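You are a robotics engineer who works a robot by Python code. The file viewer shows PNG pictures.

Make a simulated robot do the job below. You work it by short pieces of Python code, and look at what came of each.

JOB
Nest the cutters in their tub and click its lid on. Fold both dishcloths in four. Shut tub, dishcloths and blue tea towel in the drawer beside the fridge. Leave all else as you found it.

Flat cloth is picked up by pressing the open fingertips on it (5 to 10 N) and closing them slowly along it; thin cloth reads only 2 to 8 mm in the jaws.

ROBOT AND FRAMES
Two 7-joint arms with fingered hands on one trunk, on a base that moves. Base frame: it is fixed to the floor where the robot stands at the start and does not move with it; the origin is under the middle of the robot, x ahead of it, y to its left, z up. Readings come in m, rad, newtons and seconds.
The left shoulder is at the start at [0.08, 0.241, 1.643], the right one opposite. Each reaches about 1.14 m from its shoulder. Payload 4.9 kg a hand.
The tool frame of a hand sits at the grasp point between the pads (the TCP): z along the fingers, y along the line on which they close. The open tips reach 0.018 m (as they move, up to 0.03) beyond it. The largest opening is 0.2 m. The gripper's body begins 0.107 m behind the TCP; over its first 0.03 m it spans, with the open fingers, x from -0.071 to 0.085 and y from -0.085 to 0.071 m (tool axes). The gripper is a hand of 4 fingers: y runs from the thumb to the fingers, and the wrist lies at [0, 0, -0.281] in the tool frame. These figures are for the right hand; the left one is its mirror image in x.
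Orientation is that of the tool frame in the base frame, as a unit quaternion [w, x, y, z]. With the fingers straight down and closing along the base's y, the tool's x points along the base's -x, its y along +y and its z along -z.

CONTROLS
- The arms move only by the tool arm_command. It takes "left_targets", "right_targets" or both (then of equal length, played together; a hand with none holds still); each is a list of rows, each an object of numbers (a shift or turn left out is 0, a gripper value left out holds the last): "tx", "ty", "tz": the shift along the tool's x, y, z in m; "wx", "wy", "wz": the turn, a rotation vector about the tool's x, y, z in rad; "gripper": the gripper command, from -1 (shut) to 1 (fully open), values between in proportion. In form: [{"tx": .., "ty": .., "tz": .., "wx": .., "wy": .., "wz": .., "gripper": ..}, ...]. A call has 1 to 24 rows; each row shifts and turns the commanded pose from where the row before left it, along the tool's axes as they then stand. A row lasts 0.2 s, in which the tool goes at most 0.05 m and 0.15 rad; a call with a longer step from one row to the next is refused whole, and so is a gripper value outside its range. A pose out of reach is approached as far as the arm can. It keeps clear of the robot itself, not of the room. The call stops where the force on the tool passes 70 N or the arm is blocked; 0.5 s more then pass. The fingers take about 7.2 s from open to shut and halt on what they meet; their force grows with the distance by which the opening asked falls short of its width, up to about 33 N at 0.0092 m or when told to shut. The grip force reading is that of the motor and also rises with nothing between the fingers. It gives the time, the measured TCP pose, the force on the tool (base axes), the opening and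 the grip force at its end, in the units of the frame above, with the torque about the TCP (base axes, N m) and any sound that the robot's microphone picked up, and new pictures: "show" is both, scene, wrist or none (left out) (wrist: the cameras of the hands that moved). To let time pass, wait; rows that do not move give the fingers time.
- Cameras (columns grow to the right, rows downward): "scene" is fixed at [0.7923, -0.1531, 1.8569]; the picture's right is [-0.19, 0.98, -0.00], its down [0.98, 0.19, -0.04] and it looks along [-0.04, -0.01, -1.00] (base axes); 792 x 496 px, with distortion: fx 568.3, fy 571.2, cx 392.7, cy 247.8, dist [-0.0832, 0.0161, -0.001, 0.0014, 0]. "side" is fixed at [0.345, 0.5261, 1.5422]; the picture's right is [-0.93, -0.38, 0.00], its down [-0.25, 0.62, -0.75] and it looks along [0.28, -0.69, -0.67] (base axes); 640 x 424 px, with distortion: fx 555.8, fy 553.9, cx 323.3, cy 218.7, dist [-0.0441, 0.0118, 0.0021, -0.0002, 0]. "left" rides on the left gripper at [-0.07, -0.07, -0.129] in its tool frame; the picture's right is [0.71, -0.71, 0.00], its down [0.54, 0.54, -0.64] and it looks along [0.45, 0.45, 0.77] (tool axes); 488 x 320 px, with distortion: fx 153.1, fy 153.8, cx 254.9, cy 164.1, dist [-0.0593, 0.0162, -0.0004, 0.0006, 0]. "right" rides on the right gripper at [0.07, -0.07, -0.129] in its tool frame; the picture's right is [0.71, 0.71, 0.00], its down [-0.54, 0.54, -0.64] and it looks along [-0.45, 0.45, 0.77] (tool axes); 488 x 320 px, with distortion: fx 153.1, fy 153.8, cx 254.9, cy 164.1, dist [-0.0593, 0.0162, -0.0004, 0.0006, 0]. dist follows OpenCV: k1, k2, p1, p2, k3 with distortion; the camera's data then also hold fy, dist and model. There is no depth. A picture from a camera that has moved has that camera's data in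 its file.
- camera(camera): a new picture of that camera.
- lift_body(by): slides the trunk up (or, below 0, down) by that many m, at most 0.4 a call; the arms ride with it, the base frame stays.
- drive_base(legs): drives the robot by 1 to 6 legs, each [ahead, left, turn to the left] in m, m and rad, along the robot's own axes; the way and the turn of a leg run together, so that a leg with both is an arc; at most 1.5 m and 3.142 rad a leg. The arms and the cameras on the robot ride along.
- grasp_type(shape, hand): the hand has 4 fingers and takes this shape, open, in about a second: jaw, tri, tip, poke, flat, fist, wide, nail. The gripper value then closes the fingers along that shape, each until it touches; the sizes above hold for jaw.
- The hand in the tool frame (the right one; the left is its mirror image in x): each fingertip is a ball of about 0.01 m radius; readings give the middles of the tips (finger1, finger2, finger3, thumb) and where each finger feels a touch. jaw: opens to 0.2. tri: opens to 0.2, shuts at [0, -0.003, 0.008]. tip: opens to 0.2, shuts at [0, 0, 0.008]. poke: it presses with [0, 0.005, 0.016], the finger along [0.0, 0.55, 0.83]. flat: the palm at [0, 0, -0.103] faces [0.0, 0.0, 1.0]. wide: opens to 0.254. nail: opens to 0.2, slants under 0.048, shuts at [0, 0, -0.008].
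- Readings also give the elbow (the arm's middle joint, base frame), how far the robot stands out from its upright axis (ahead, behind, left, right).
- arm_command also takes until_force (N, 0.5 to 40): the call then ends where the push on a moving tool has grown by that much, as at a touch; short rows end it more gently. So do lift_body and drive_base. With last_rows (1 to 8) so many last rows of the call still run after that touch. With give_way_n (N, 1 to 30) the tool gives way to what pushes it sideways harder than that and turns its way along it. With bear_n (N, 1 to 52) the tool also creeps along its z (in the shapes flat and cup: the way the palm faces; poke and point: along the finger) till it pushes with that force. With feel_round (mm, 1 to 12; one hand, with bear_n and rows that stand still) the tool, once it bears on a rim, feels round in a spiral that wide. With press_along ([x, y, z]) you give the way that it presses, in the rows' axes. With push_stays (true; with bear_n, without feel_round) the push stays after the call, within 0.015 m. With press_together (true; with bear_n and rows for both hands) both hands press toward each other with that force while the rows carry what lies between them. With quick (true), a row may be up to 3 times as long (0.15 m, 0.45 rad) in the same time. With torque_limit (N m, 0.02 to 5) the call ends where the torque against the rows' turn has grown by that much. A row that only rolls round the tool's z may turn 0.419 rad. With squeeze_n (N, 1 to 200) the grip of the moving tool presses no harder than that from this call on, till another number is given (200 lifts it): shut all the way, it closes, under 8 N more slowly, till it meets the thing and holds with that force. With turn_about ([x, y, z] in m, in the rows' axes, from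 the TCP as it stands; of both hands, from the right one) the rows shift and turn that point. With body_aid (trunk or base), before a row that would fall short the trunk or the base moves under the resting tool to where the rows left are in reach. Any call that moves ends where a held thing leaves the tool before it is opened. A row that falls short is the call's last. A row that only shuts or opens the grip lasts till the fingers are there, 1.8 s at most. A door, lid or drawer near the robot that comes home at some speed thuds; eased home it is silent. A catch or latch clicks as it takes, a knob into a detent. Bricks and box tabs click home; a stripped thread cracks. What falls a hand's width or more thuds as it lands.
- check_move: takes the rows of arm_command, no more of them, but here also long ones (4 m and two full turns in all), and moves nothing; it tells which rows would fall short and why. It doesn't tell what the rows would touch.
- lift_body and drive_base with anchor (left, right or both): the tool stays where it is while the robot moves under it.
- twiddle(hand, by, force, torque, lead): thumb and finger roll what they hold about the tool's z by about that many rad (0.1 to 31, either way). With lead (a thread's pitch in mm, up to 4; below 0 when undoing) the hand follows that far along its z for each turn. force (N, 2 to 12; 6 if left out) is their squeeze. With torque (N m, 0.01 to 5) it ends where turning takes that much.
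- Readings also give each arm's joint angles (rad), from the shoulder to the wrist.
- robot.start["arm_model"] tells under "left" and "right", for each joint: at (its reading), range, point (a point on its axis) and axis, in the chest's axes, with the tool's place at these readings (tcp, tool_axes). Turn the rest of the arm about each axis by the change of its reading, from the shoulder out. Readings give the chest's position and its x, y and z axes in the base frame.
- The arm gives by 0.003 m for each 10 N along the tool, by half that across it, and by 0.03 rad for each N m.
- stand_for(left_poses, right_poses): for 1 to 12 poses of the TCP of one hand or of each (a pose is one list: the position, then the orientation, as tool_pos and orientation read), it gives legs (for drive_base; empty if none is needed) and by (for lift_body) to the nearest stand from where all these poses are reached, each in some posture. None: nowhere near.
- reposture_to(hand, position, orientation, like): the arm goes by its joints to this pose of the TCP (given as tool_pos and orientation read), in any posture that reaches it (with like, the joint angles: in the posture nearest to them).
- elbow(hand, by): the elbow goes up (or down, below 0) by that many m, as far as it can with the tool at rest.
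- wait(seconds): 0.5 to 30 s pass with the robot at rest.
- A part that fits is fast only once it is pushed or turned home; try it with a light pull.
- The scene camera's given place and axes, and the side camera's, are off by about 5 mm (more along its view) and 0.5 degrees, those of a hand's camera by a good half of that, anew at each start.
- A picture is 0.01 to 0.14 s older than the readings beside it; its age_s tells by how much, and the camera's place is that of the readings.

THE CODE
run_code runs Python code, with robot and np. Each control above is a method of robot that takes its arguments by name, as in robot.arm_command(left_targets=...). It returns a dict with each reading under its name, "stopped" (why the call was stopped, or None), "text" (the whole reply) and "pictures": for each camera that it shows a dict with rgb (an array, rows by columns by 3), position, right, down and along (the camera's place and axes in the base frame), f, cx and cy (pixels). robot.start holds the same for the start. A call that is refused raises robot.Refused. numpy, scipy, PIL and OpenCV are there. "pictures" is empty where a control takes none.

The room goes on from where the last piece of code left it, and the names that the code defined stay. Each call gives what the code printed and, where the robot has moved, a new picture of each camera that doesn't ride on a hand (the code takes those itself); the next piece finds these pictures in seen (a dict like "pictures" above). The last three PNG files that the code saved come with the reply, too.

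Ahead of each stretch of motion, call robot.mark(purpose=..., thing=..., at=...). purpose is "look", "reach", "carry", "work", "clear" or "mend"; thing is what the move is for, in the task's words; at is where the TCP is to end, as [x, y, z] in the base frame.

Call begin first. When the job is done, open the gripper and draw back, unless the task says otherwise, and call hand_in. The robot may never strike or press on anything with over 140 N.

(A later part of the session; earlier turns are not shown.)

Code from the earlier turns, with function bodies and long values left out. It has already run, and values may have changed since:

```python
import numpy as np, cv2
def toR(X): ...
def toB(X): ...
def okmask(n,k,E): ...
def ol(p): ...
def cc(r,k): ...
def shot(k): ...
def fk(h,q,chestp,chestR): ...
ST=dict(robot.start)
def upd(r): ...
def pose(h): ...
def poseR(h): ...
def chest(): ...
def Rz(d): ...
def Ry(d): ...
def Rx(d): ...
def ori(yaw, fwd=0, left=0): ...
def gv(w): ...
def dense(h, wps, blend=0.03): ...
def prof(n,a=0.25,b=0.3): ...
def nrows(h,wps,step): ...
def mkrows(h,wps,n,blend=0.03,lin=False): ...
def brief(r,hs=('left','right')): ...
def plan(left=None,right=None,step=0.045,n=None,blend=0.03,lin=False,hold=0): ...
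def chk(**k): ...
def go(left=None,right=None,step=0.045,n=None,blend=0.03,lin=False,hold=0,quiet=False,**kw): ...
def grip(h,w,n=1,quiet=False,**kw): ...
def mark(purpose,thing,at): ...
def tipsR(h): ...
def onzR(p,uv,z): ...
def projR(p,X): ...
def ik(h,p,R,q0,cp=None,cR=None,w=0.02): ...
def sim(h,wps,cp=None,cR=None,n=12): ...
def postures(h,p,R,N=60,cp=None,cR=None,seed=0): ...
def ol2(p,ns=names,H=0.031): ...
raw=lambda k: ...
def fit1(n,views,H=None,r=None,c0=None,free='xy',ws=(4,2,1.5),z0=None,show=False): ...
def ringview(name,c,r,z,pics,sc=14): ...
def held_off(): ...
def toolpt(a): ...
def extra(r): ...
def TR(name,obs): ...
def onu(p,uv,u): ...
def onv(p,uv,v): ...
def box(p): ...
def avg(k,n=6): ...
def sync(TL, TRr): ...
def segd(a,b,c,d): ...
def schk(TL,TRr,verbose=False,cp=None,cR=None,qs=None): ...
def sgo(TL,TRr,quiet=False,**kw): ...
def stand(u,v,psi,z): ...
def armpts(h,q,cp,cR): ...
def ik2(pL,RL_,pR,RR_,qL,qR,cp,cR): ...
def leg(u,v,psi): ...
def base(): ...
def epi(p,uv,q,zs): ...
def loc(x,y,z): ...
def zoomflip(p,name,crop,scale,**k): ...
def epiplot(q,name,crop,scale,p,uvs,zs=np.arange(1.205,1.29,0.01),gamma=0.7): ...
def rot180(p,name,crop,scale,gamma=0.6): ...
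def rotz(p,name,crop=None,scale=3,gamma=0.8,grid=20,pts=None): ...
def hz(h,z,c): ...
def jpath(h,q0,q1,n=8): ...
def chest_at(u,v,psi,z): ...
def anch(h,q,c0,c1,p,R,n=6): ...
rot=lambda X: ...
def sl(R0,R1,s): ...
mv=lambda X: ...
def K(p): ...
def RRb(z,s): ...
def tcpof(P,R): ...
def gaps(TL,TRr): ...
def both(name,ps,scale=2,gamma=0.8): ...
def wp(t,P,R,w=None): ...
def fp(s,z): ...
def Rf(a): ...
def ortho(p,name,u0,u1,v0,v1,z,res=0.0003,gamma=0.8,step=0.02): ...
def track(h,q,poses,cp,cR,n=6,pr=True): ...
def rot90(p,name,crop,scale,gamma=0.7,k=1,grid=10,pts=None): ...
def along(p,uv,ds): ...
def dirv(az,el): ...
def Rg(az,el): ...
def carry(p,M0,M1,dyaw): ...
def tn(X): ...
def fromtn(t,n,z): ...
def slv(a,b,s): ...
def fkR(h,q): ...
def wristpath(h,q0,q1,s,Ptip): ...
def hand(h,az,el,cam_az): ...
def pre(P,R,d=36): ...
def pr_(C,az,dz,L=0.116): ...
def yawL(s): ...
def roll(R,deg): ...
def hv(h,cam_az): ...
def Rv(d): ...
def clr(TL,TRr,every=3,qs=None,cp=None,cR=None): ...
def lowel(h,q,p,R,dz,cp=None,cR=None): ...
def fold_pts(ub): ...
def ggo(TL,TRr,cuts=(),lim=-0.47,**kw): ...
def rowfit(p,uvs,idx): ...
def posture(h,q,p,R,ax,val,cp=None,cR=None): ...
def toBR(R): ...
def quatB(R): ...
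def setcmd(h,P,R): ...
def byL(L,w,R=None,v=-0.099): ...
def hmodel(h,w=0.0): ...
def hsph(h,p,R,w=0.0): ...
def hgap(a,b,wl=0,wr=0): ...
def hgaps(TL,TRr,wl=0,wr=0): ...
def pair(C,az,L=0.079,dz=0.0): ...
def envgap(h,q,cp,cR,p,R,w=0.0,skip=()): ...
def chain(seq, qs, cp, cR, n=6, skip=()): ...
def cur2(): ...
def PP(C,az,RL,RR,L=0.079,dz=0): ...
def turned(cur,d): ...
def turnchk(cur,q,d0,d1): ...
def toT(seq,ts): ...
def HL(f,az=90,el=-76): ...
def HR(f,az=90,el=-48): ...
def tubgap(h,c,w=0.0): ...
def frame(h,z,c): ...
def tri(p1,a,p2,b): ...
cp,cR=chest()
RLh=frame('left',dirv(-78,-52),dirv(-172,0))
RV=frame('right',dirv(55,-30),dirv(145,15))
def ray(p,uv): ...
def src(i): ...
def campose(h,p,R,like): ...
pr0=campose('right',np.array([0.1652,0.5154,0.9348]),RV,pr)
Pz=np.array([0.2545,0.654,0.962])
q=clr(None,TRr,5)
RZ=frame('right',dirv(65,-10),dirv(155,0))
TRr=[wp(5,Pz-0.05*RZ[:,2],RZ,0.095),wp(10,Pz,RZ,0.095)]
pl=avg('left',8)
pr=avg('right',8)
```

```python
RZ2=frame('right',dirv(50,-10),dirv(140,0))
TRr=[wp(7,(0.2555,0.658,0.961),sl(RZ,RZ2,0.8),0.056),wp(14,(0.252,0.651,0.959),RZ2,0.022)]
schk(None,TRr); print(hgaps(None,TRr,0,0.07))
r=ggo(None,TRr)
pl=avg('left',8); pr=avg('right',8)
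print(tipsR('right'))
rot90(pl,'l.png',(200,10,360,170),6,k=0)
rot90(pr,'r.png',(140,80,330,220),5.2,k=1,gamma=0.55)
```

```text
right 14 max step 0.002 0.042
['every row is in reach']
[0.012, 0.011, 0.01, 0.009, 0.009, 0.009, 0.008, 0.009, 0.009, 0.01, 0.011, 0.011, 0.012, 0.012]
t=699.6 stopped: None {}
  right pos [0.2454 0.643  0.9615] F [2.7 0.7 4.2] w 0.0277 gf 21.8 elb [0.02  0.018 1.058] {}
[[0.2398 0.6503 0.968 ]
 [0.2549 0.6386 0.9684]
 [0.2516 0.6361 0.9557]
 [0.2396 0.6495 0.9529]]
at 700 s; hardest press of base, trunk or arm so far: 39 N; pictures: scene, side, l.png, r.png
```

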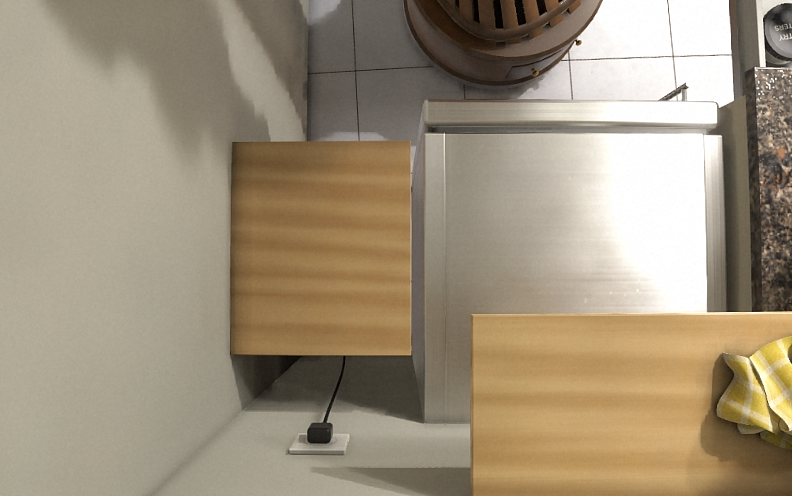

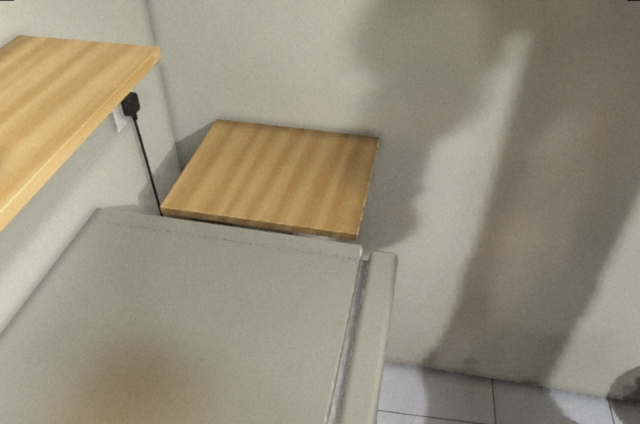

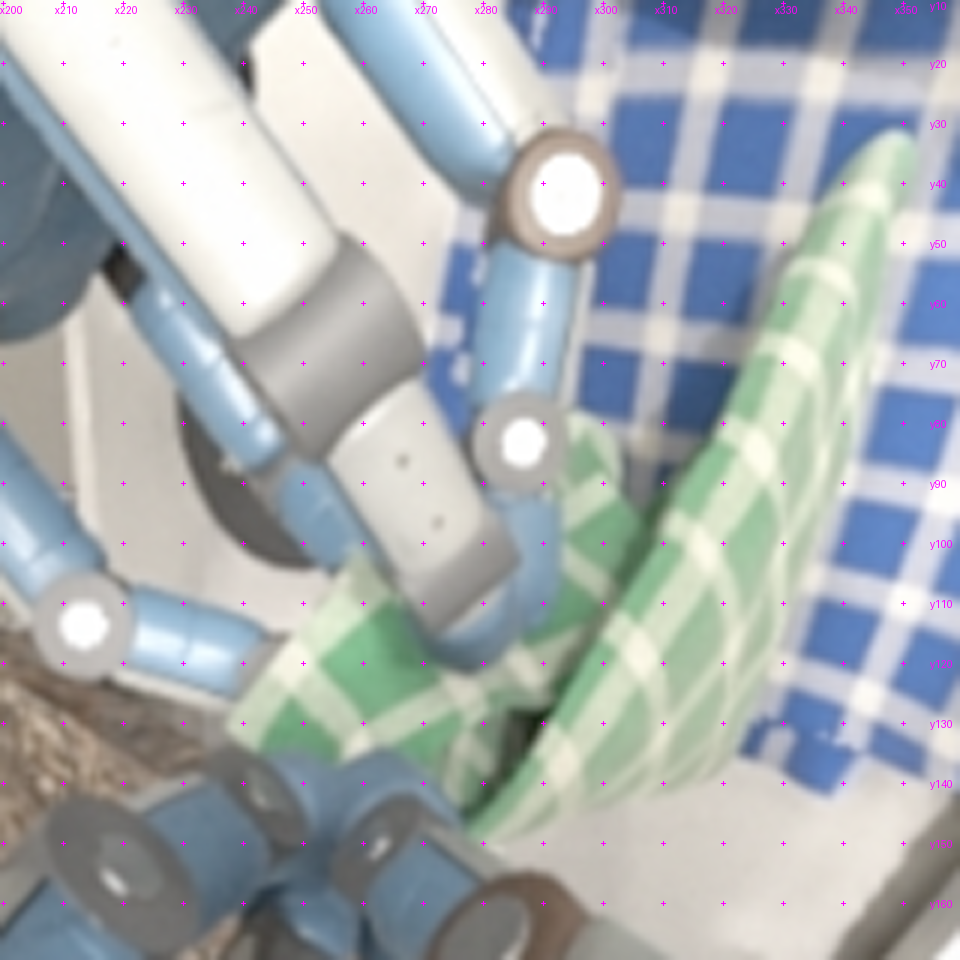

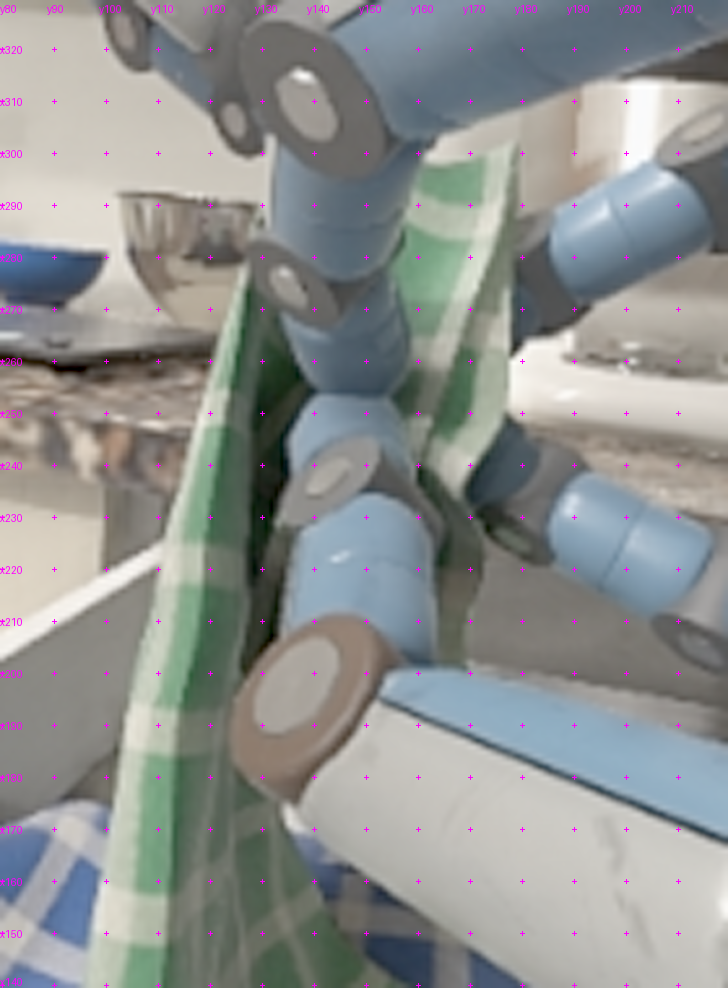

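```python
r=upd(robot.arm_command(right_targets=[dict(gripper=gv(0.031))])); brief(r,['right']); print(tipsR('right'))
pl=avg('left',6); pr=avg('right',6)
rot90(pl,'l.png',(200,10,360,170),6,k=0)
rot90(pr,'r.png',(140,80,330,220),5.2,k=1,gamma=0.55)
```

```text
t=700.8 stopped: None {}
  right pos [0.2444 0.6424 0.961 ] F [0.2 0.5 1.7] w 0.0315 gf 0.0 elb [0.02  0.017 1.058] {}
[[0.2377 0.6629 0.9767]
 [0.2661 0.64   0.9768]
 [0.2621 0.634  0.9419]
 [0.233  0.6583 0.9415]]
at 702 s; hardest press of base, trunk or arm so far: 39 N; pictures: scene, side, l.png, r.png
```

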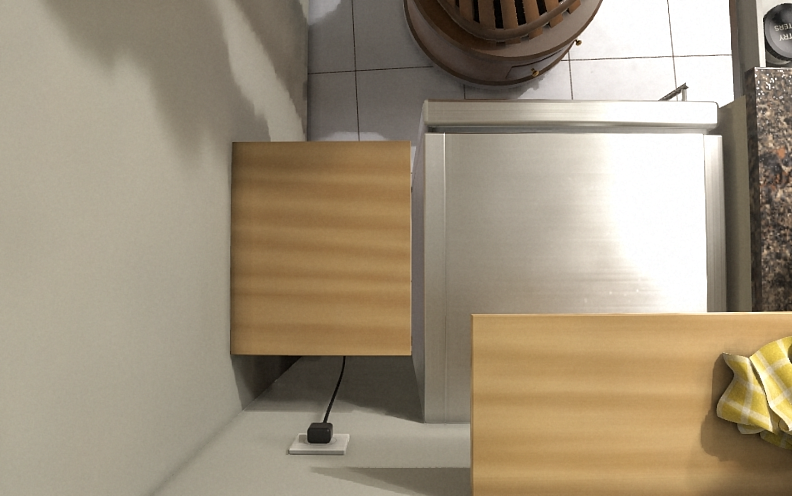

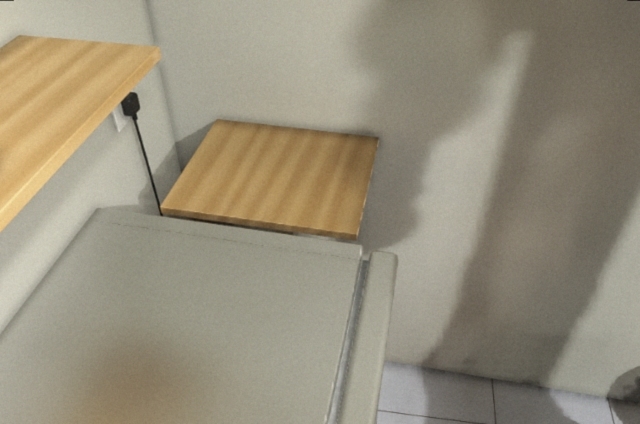

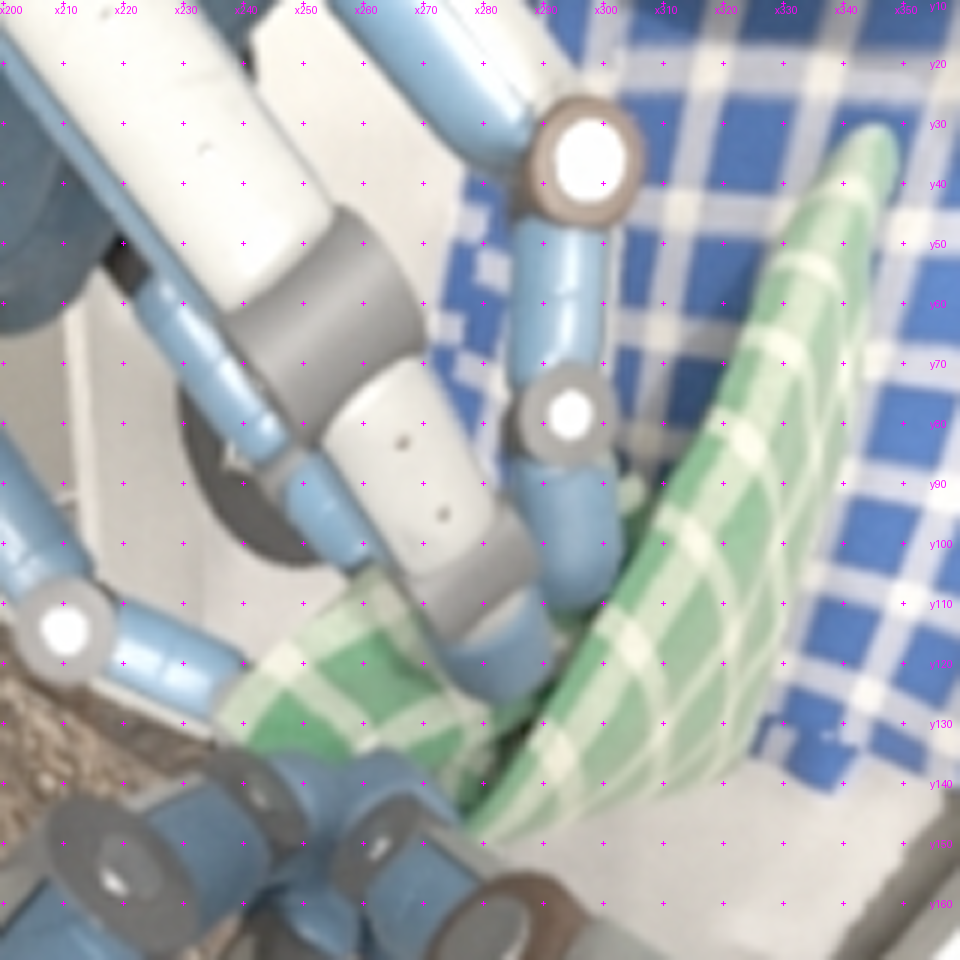

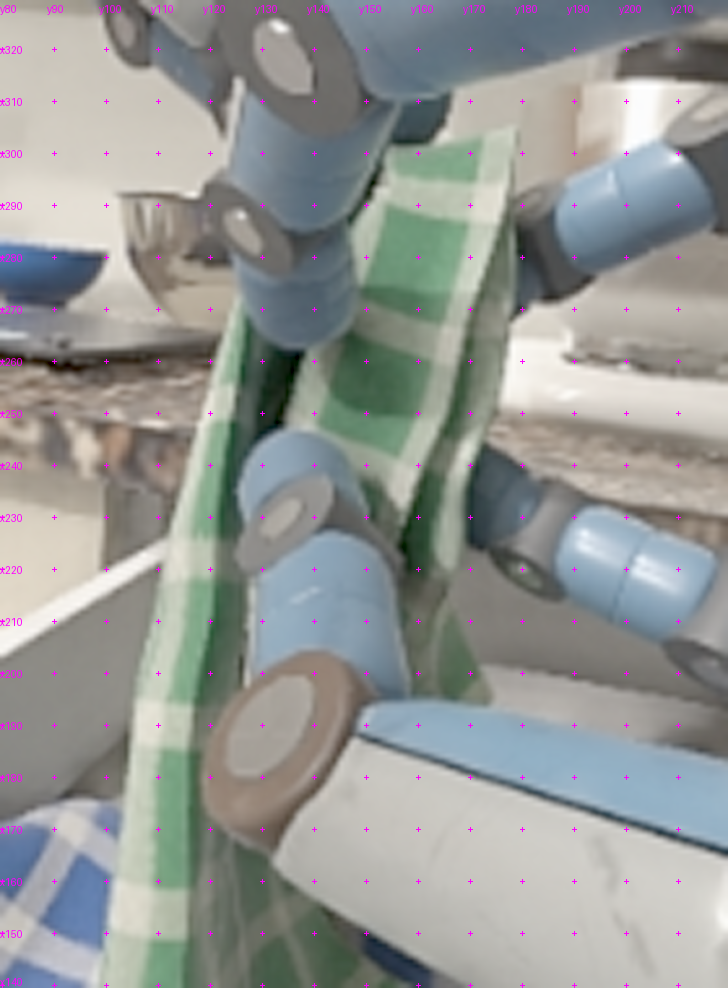

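```python
cL=cur2()[0][0]; dz_=np.array([0.17,0.2,0.965])
TL=[wp(6,cL+0.035*dz_,RLh)]
mark('mend','green dishcloth',TL[-1][1])
r=ggo(TL,None)
pl=avg('left',6); pr=avg('right',6)
rot90(pl,'l.png',(200,10,360,170),6,k=0)
rot90(pr,'r.png',(160,80,350,220),5.2,k=1,gamma=0.55)
```

```text
t=703.3 stopped: None {}
  left pos [0.2703 0.6746 1.0622] F [ 0.9 -0.6 -0.9] w 0.0 gf 21.5 elb [-0.151  0.683  1.321] {}
at 704 s; hardest press of base, trunk or arm so far: 39 N; pictures: scene, side, l.png, r.png
```

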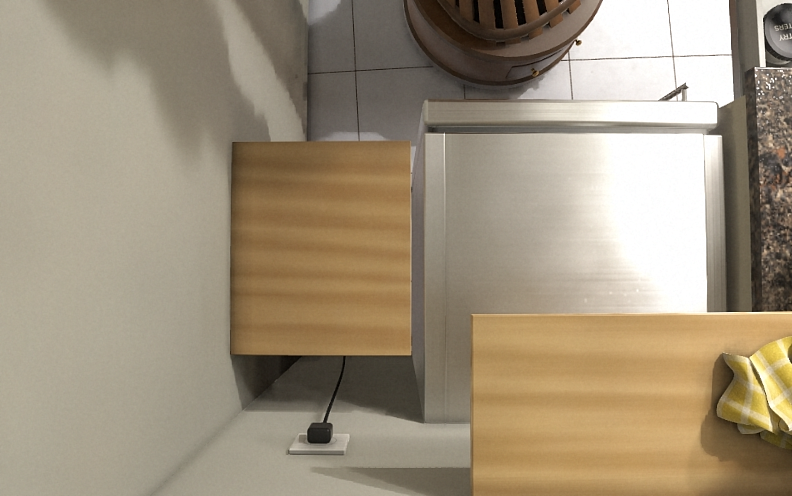

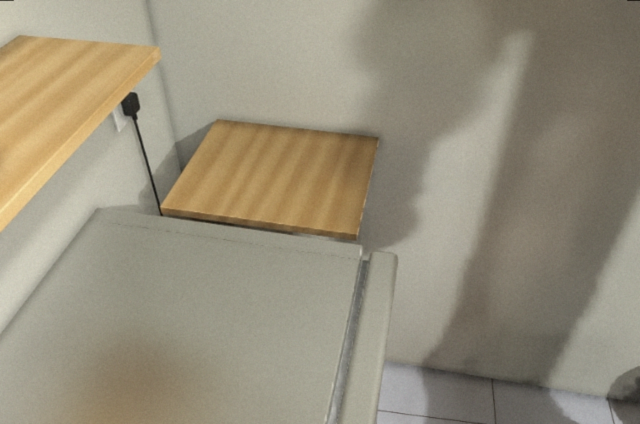

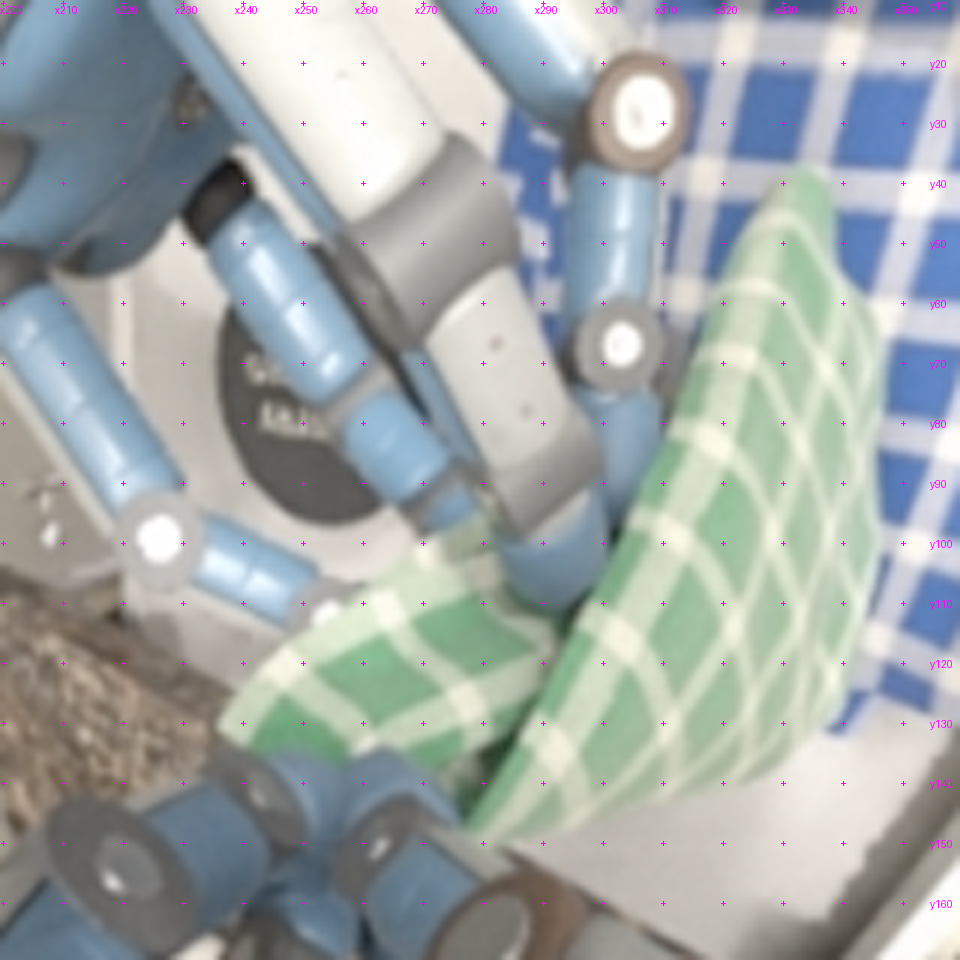

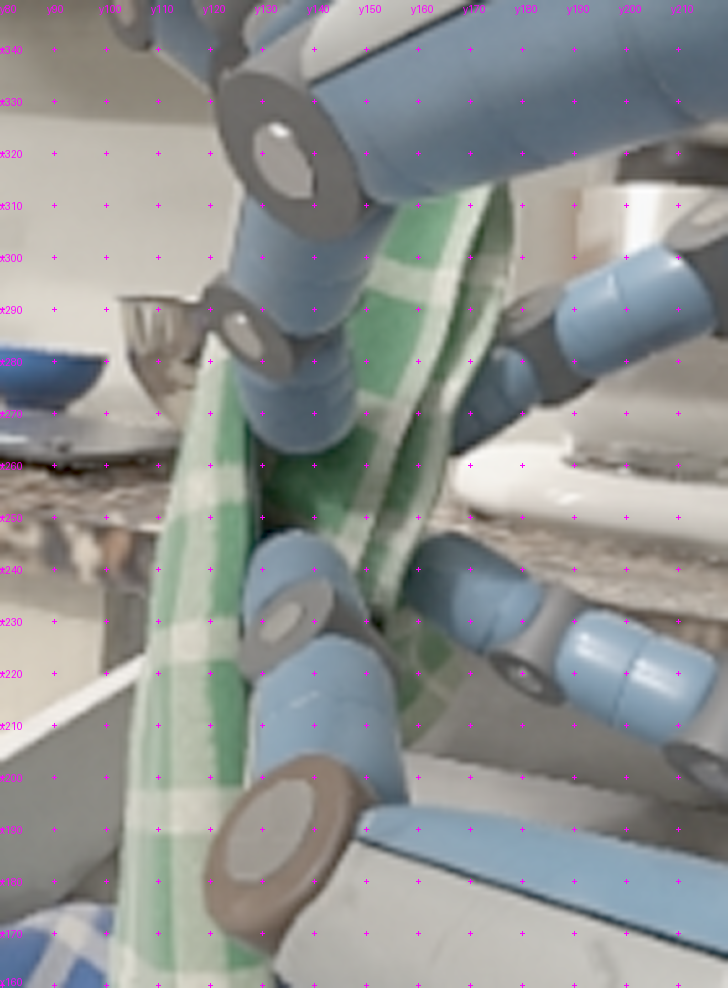

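```python
cR_,Rr_=cur2()[1]; tc=tipsR('right').mean(0); zf=Rr_[:,2]; upv=np.cross(zf,dirv(140,0)); upv*=np.sign(upv[2])
def loc(X): d=np.array(X)-tc; return np.round([d@zf,d@dirv(140,0),d@upv],4)
for n,a,b in (('k8c0',(272,102),(293,165.5)),('k9c0',(282,96),(269,156)),('k7c0',(262.5,110),(318,171))):
    X,e=tri(pl,a,pr,b); print(n,X,e,loc(X))
print(tc,cur2()[0][0],loc(cur2()[0][0]))
for uv in ((293,166),(269,156),(243,148),(300,175),(275,166),(240,155)):
    print(uv,[loc(X).tolist() for X in along(pr,uv,(0.15,0.16,0.17,0.18))])
```

```text
k8c0 [0.2417 0.6418 0.9986] 0.0078 [-0.0171  0.0019  0.0365]
k9c0 [0.2393 0.6455 0.9756] 0.0019 [-0.0118  0.0061  0.0141]
k7c0 [0.2436 0.6416 1.022 ] 0.0126 [-0.0201  0.0003  0.0597]
[0.2499 0.6486 0.9597] [0.2717 0.668  1.0535] [ 0.0121 -0.0043  0.0974]
(293, 166) [[[-0.024], [0.0025], [0.0367]], [[-0.0166], [-0.0038], [0.0392]], [[-0.0093], [-0.0101], [0.0416]], [[-0.0019], [-0.0164], [0.0441]]]
(269, 156) [[[-0.0151], [0.0074], [0.0141]], [[-0.0071], [0.0015], [0.015]], [[0.0009], [-0.0045], [0.016]], [[0.0089], [-0.0105], [0.0169]]]
(243, 148) [[[-0.0105], [0.0135], [-0.0113]], [[-0.0022], [0.0079], [-0.012]], [[0.0061], [0.0023], [-0.0128]], [[0.0144], [-0.0032], [-0.0135]]]
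(300, 175) [[[-0.031], [-0.0026], [0.0429]], [[-0.024], [-0.0093], [0.0458]], [[-0.0171], [-0.0159], [0.0487]], [[-0.0102], [-0.0225], [0.0515]]]
(275, 166) [[[-0.0216], [0.0003], [0.0199]], [[-0.0141], [-0.0061], [0.0213]], [[-0.0065], [-0.0126], [0.0226]], [[0.001], [-0.019], [0.024]]]
(240, 155) [[[-0.0146], [0.0081], [-0.0142]], [[-0.0066], [0.0021], [-0.0151]], [[0.0015], [-0.0038], [-0.016]], [[0.0095], [-0.0097], [-0.017]]]
at 704 s; hardest press of base, trunk or arm so far: 39 N; pictures: none, as the robot has not moved
```

```python
for n,a,b in (('k7c0',(262.5,110),(293,165.5)),('k8c0',(272,102),(269,156)),('k9c0',(282,96),(244,148))):
    X,e=tri(pl,a,pr,b); print(n,X,e,loc(X))
for n,a,b in (('tube c4',(303,114),(289,121)),('tube c5',(312,98),(256,119)),('tube c5b',(312,98),(226,113)),('tube c6',(317,82),(226,113)),('tube c6b',(317,82),(194,112))):
    X,e=tri(pl,a,pr,b); print(n,X,e,loc(X))
```

```text
k7c0 [0.2525 0.6391 1.0027] 0.0034 [-0.013  -0.0082  0.0414]
k8c0 [0.2475 0.6417 0.9789] 0.0114 [-0.0101 -0.0027  0.0177]
k9c0 [0.2441 0.6443 0.9534] 0.0161 [-0.0058  0.0016 -0.0074]
tube c4 [0.2417 0.6854 0.9919] 0.0011 [0.0169 0.0299 0.0357]
tube c5 [0.2337 0.6801 0.9585] 0.0001 [0.0136 0.0326 0.0012]
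tube c5b [0.2393 0.679  0.9287] 0.0161 [ 0.0215  0.0276 -0.0277]
tube c6 [0.2199 0.6743 0.9329] 0.0053 [ 0.0049  0.0394 -0.0263]
tube c6b [0.2247 0.67   0.9015] 0.0163 [ 0.0102  0.033  -0.0573]
at 704 s; hardest press of base, trunk or arm so far: 39 N; pictures: none, as the robot has not moved
```

```python
cL=cur2()[0][0]
TL=[wp(4,cL-0.028*dirv(55,0)+[0,0,0.002],RLh),wp(8,cL-0.04*dirv(55,0)+[0,0,0.012],RLh)]
print(hgaps(TL,None,0,0.031))
r=ggo(TL,None)
pl=avg('left',6); pr=avg('right',6)
rot90(pl,'l.png',(200,10,360,170),6,k=0)
rot90(pr,'r.png',(160,80,350,220),5.2,k=1,gamma=0.55)
```

```text
[0.049, 0.046, 0.044, 0.041, 0.041, 0.041, 0.042, 0.043]
t=705.8 stopped: None {}
  left pos [0.2471 0.6422 1.0741] F [ 1.   2.6 -1.9] w 0.0 gf 22.0 elb [-0.187  0.685  1.316] {}
at 707 s; hardest press of base, trunk or arm so far: 39 N; pictures: scene, side, l.png, r.png
```

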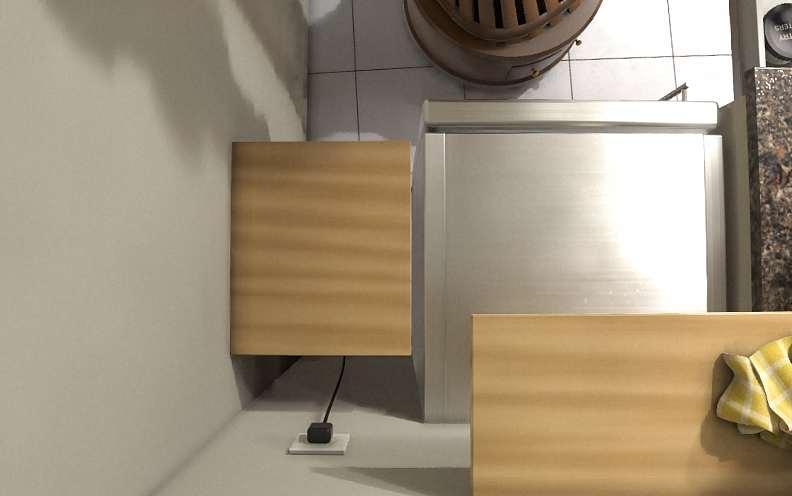

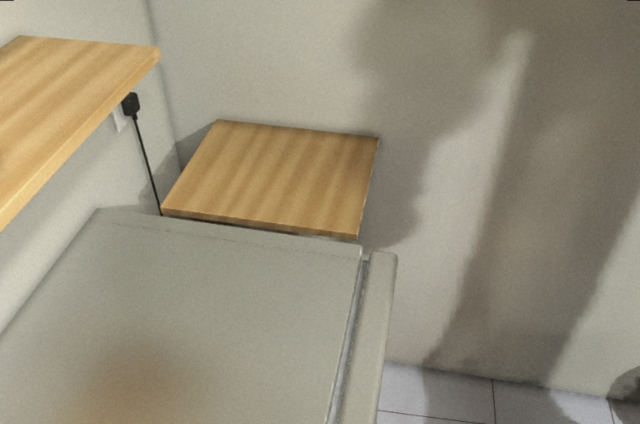

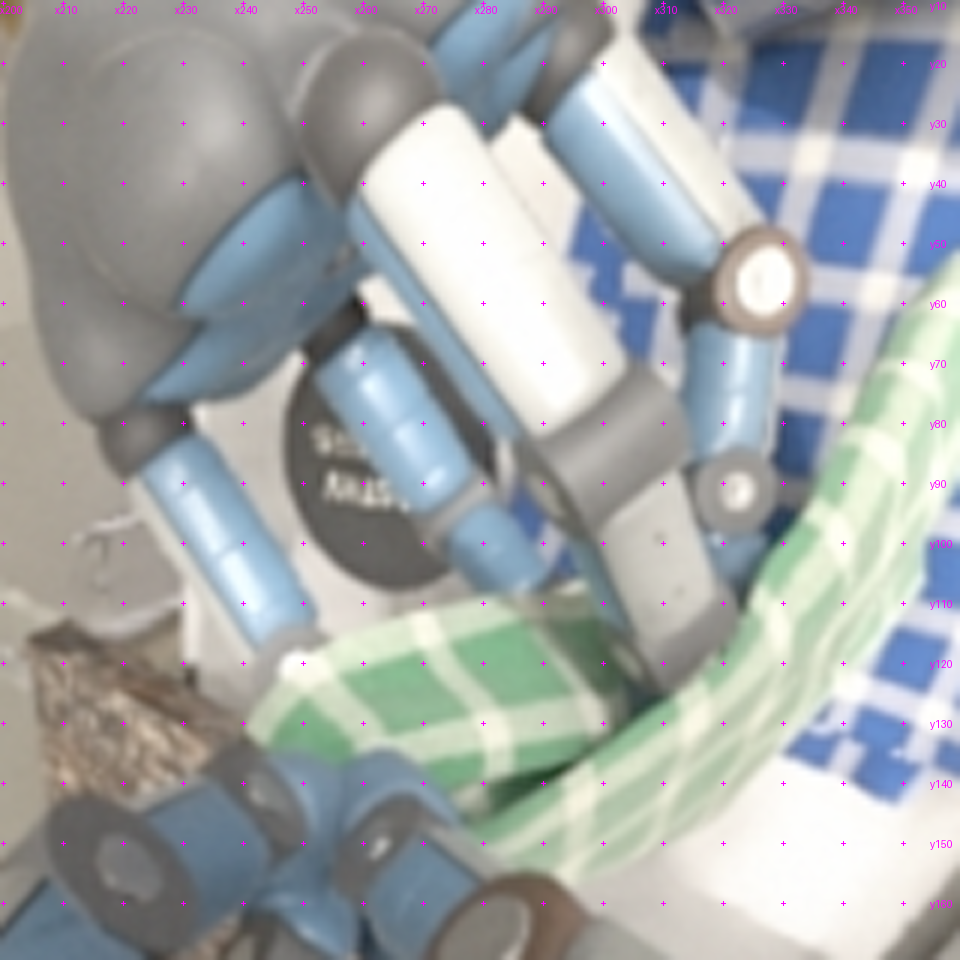

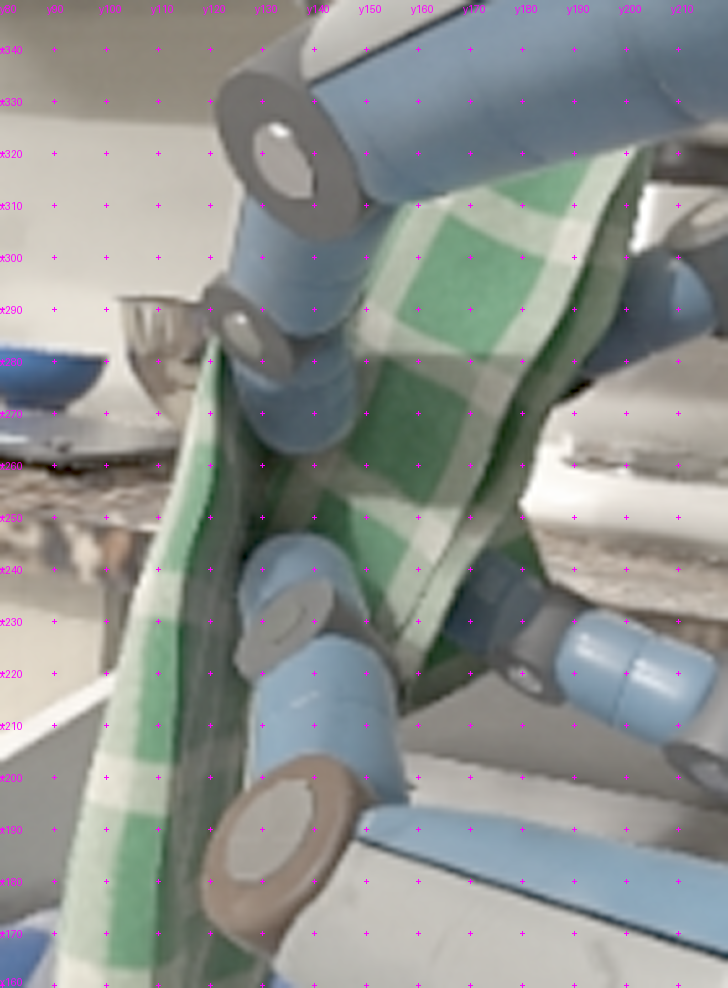

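```python
cL=cur2()[0][0]
r=ggo([wp(3,cL+[0,0,0.011],RLh)],None)
pr=avg('right',6)
rot90(pr,'r.png',(160,80,350,220),5.2,k=1,gamma=0.55)
```

```text
t=707.7 stopped: None {}
  left pos [0.2473 0.6416 1.0854] F [ 0.5  0.5 -2.1] w 0.0 gf 21.7 elb [-0.188  0.686  1.32 ] {}
at 708 s; hardest press of base, trunk or arm so far: 39 N; pictures: scene, side, r.png
```

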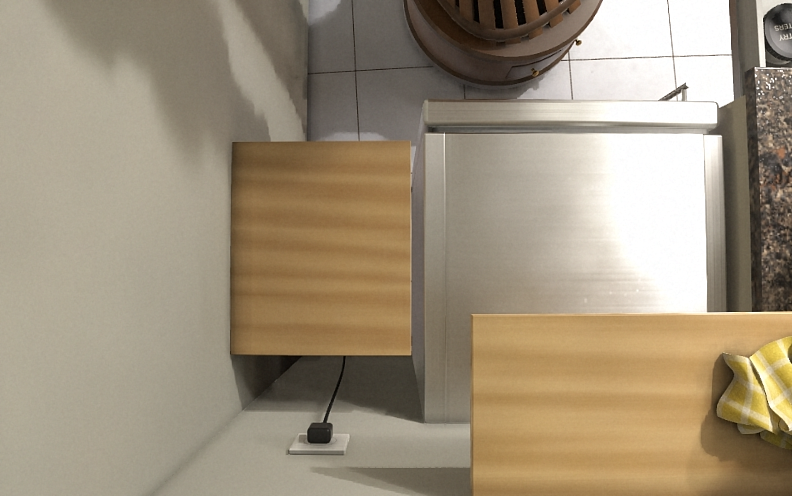

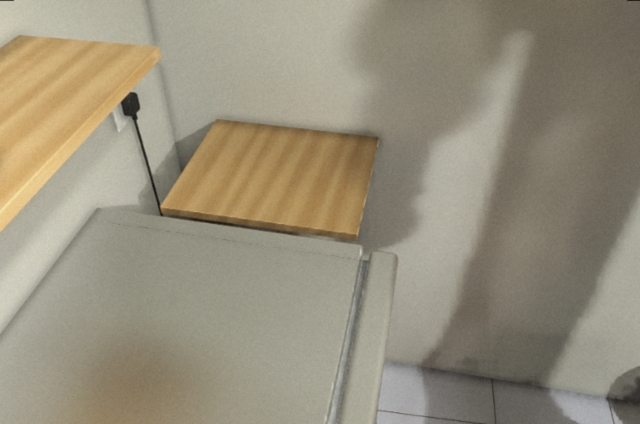

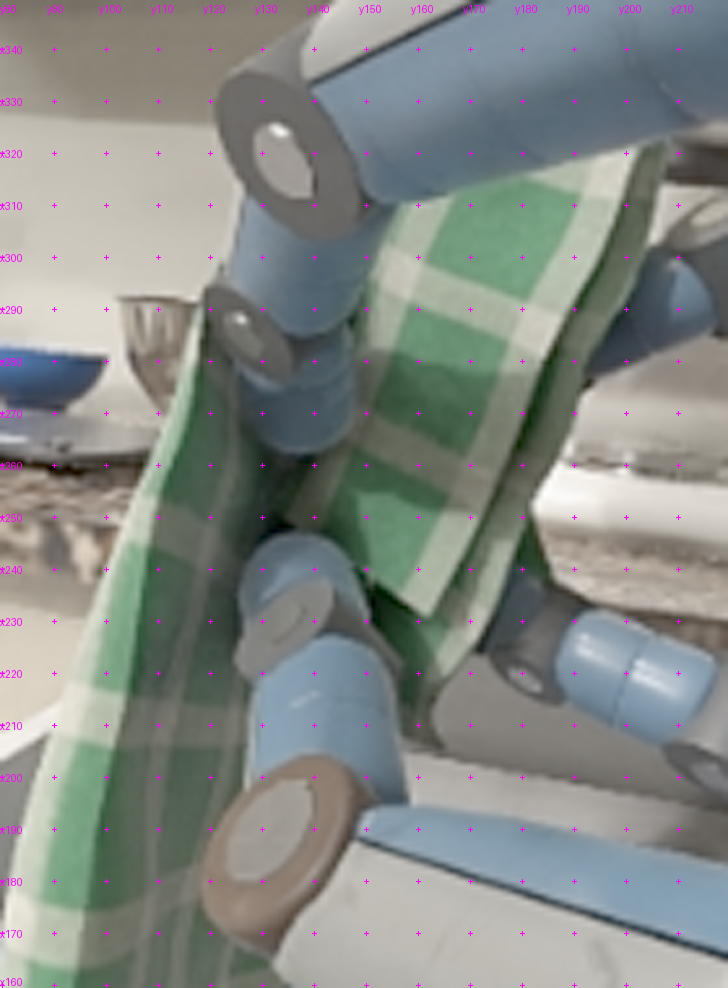

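```python
r=upd(robot.arm_command(right_targets=[dict(gripper=-1)],squeeze_n=22)); brief(r,['right']); print(tipsR('right'))
pl=avg('left',6); pr=avg('right',6)
rot90(pl,'l.png',(200,10,380,170),5.5,k=0)
rot90(pr,'r.png',(160,80,350,220),5.2,k=1,gamma=0.55)
CL=tipsR('left').mean(0); CR=tipsR('right').mean(0); print(CL,CR,np.linalg.norm(CL-CR)); c=cur2(); print(np.linalg.norm(c[0][0]-c[1][0]))
```

```text
t=710.2 stopped: None {}
  right pos [0.2445 0.6423 0.9614] F [0.2 0.1 3.3] w 0.0 gf 22.5 elb [0.02  0.017 1.057] {}
[[0.2458 0.6569 0.9657]
 [0.2594 0.6446 0.9683]
 [0.2602 0.6422 0.9544]
 [0.2456 0.6533 0.954 ]]
[0.2487 0.635  1.0747] [0.2528 0.6492 0.9606] 0.11501736379772784
0.11769115996477786
at 712 s; hardest press of base, trunk or arm so far: 39 N; pictures: scene, side, l.png, r.png
```

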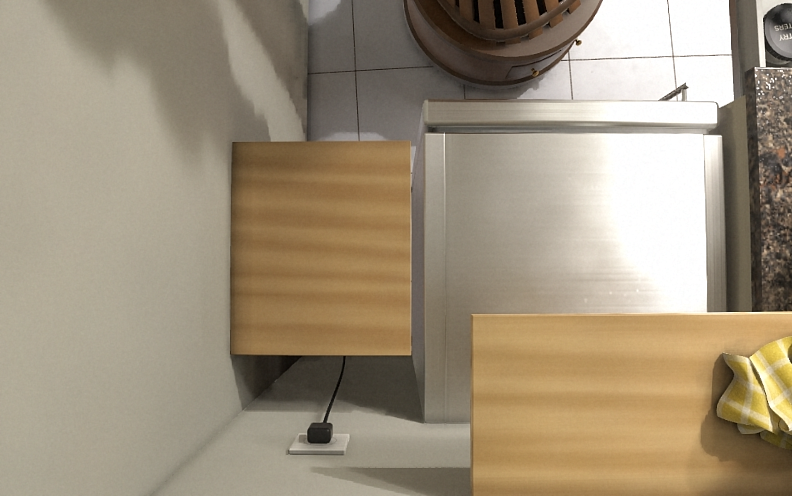

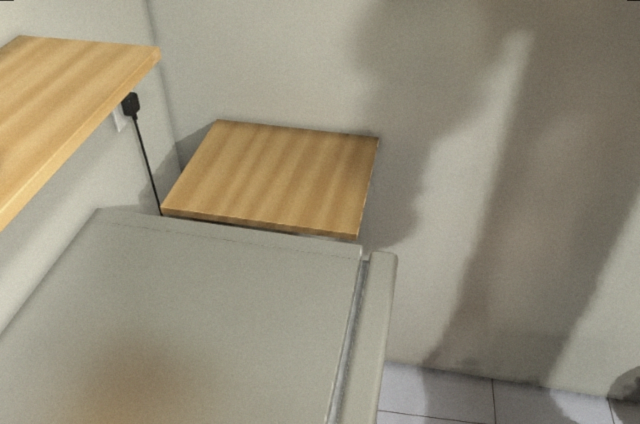

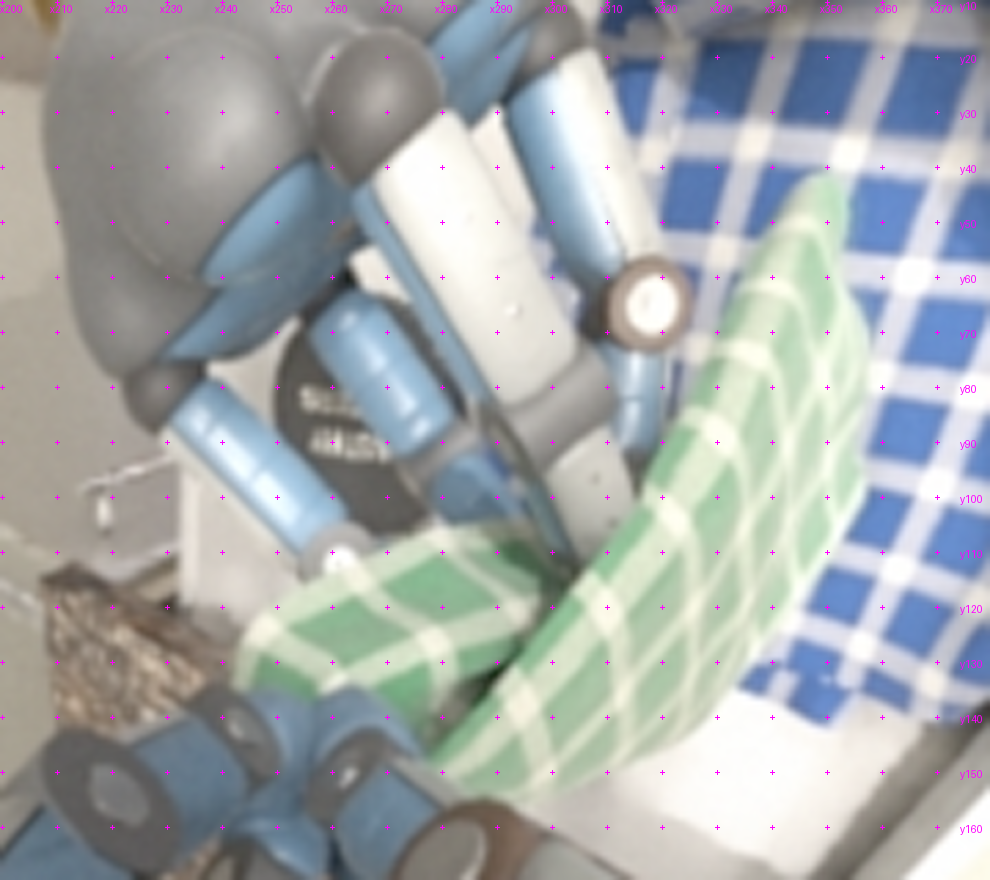

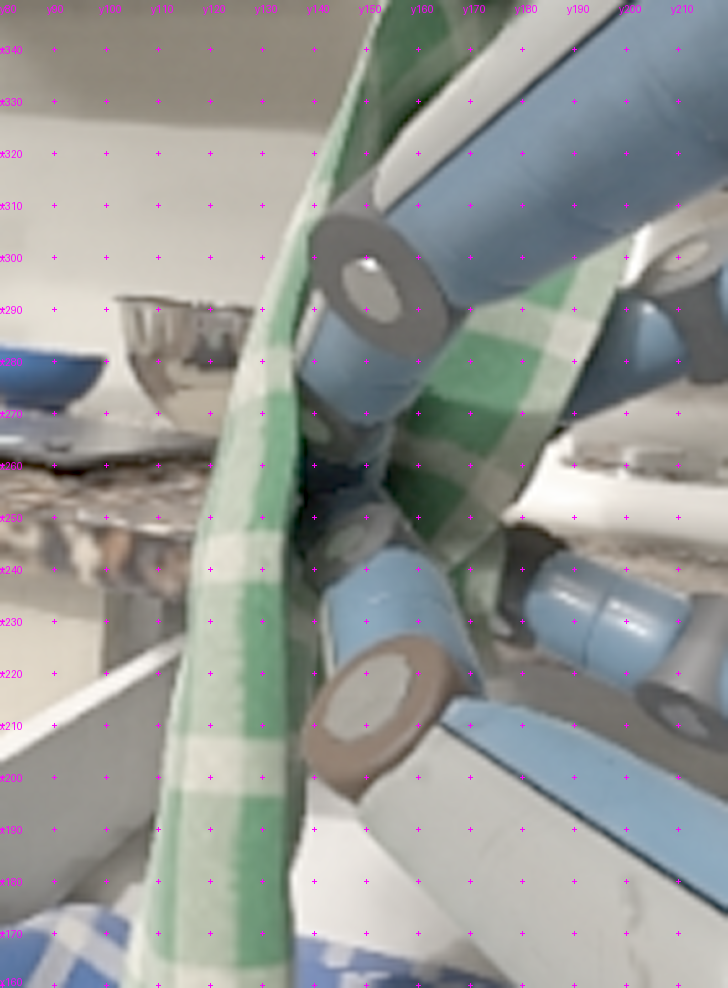

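```python
qs={h:np.array(ST[h+'_joint angles']) for h in ('left','right')}
def arc(PL,th,az,L=0.116): return np.array(PL)+L*(np.sin(np.radians(th))*dirv(az,0)-np.cos(np.radians(th))*np.array([0,0,1.]))
RLs=frame('left',dirv(-84,-50),dirv(-176,0))
c0=cur2()
L1=np.array([0.245,0.645,1.08]); L2=np.array([0.225,0.662,1.088]); L3=np.array([0.195,0.672,1.092])
seq=[c0,((L1,RLh),(arc(L1,20,240),frame('right',dirv(58,-27),dirv(148,0)))),
     ((L2,sl(RLh,RLs,0.5)),(arc(L2,55,258),frame('right',dirv(75,-55),dirv(165,0)))),
     ((L3,RLs),(arc(L3,90,270),hand('right',88,-80,180)))]
q1=chain(seq,qs,*chest())
TL,TRr=toT(seq[1:],(6,13,21)); print(gaps(TL,TRr)); print(hgaps(TL,TRr)); schk(TL,TRr)
```

```text
[0.25 0.64 1.02] hg 0.057 | l [ 1.   1.2 -1.5  1.4  1.8 -1.6 -0.8] e0.00 el[-0.19  0.69  1.32] (0.204, 'counter') | r [-1.4  0.3  0.6  1.3 -1.4 -0.6  2.1] e0.00 el[0.02 0.02 1.06] (0.082, 'dfront')
[0.24 0.63 1.03] hg 0.056 | l [ 1.   1.2 -1.5  1.4  1.9 -1.6 -0.8] e0.00 el[-0.19  0.69  1.32] (0.205, 'counter') | r [-1.4  0.2  0.6  1.7 -0.6 -0.8  1.4] e0.00 el[ 0.04 -0.02  1.05] (0.091, 'dfront')
[0.22 0.62 1.05] hg 0.059 | l [ 1.   1.2 -1.5  1.4  1.9 -1.6 -0.9] e0.00 el[-0.19  0.7   1.33] (0.213, 'counter') | r [-1.3  0.3  0.6  1.9 -0.2 -1.5  0.7] e0.00 el[0.03 0.06 1.07] (0.137, 'dfront')
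[0.2  0.61 1.09] hg 0.060 | l [ 1.   1.2 -1.5  1.3  1.9 -1.7 -1. ] e0.00 el[-0.21  0.7   1.33] (0.231, 'counter') | r [-1.3  0.8  0.8  1.6 -0.5 -2.   0.2] e0.00 el[-0.01  0.21  1.18] (0.199, 'cam')
[0.117, 0.116, 0.115, 0.114, 0.115, 0.116, 0.116, 0.116, 0.116, 0.117, 0.117, 0.117, 0.116, 0.114, 0.113, 0.112, 0.112, 0.113, 0.114, 0.115, 0.116]
[0.057, 0.057, 0.057, 0.059, 0.061, 0.063, 0.065, 0.065, 0.065, 0.065, 0.066, 0.066, 0.065, 0.063, 0.062, 0.061, 0.061, 0.062, 0.063, 0.064, 0.064]
left 21 max step 0.005 0.008
right 21 max step 0.012 0.089
min hand gap 0.166
['every row is in reach']
at 712 s; hardest press of base, trunk or arm so far: 39 N; pictures: scene, side
```

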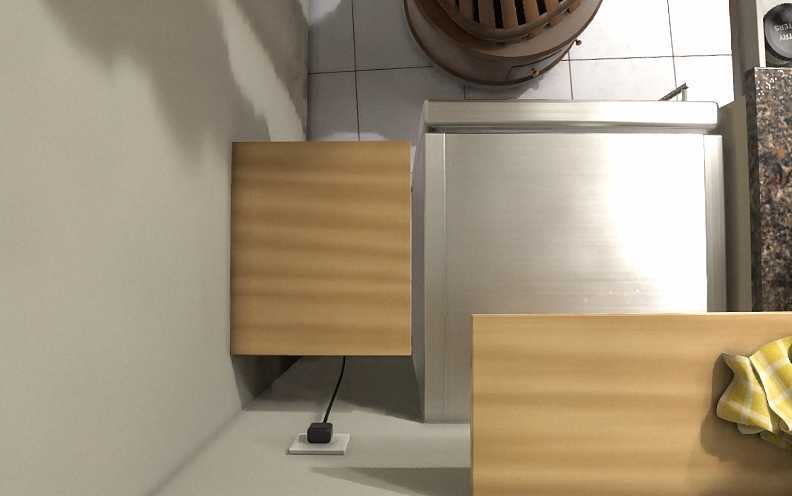

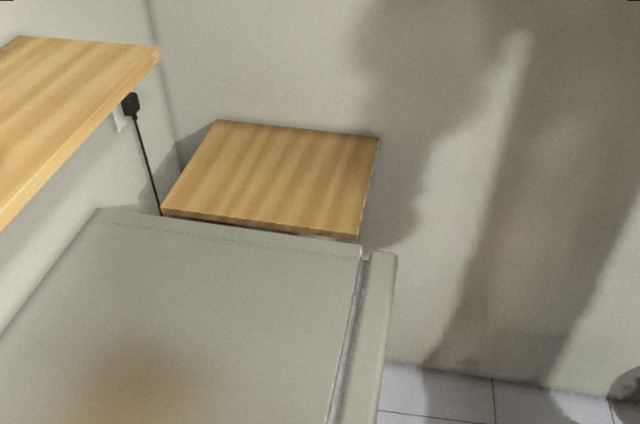

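```python
seq[-1]=((L3,RLs),(arc(L3,90,270),hand('right',88,-75,180)))
TL,TRr=toT(seq[1:],(6,12,19)); schk(TL,TRr)
mark('mend','green dishcloth',TRr[-1][1])
r=ggo(TL,TRr)
r=upd(robot.wait(seconds=0.8))
pl=avg('left',6); pr=avg('right',6)
rot90(pl,'l.png',(170,10,380,190),5,k=0)
rot90(pr,'r.png',(170,10,380,190),5,k=0)
print(ST['left_joint angles'],ST['right_joint angles'])
```

```text
left 19 max step 0.006 0.01
right 19 max step 0.014 0.107
min hand gap 0.171
['every row is in reach']
t=716.1 stopped: None {}
  left pos [0.1942 0.6762 1.1014] F [ 0.5 -7.3  0.9] w 0.0 gf 21.9 elb [-0.209  0.691  1.332] {}
  right pos [0.195  0.554  1.1017] F [ 0.4  8.5 -1.6] w 0.0 gf 22.1 elb [0.035 0.168 1.143] {}
[1.038, 1.22, -1.491, 1.37, 1.906, -1.703, -0.969] [-1.129, 0.632, 0.525, 1.735, -0.255, -2.016, 0.342]
at 717 s; hardest press of base, trunk or arm so far: 39 N; pictures: scene, side, l.png, r.png
```

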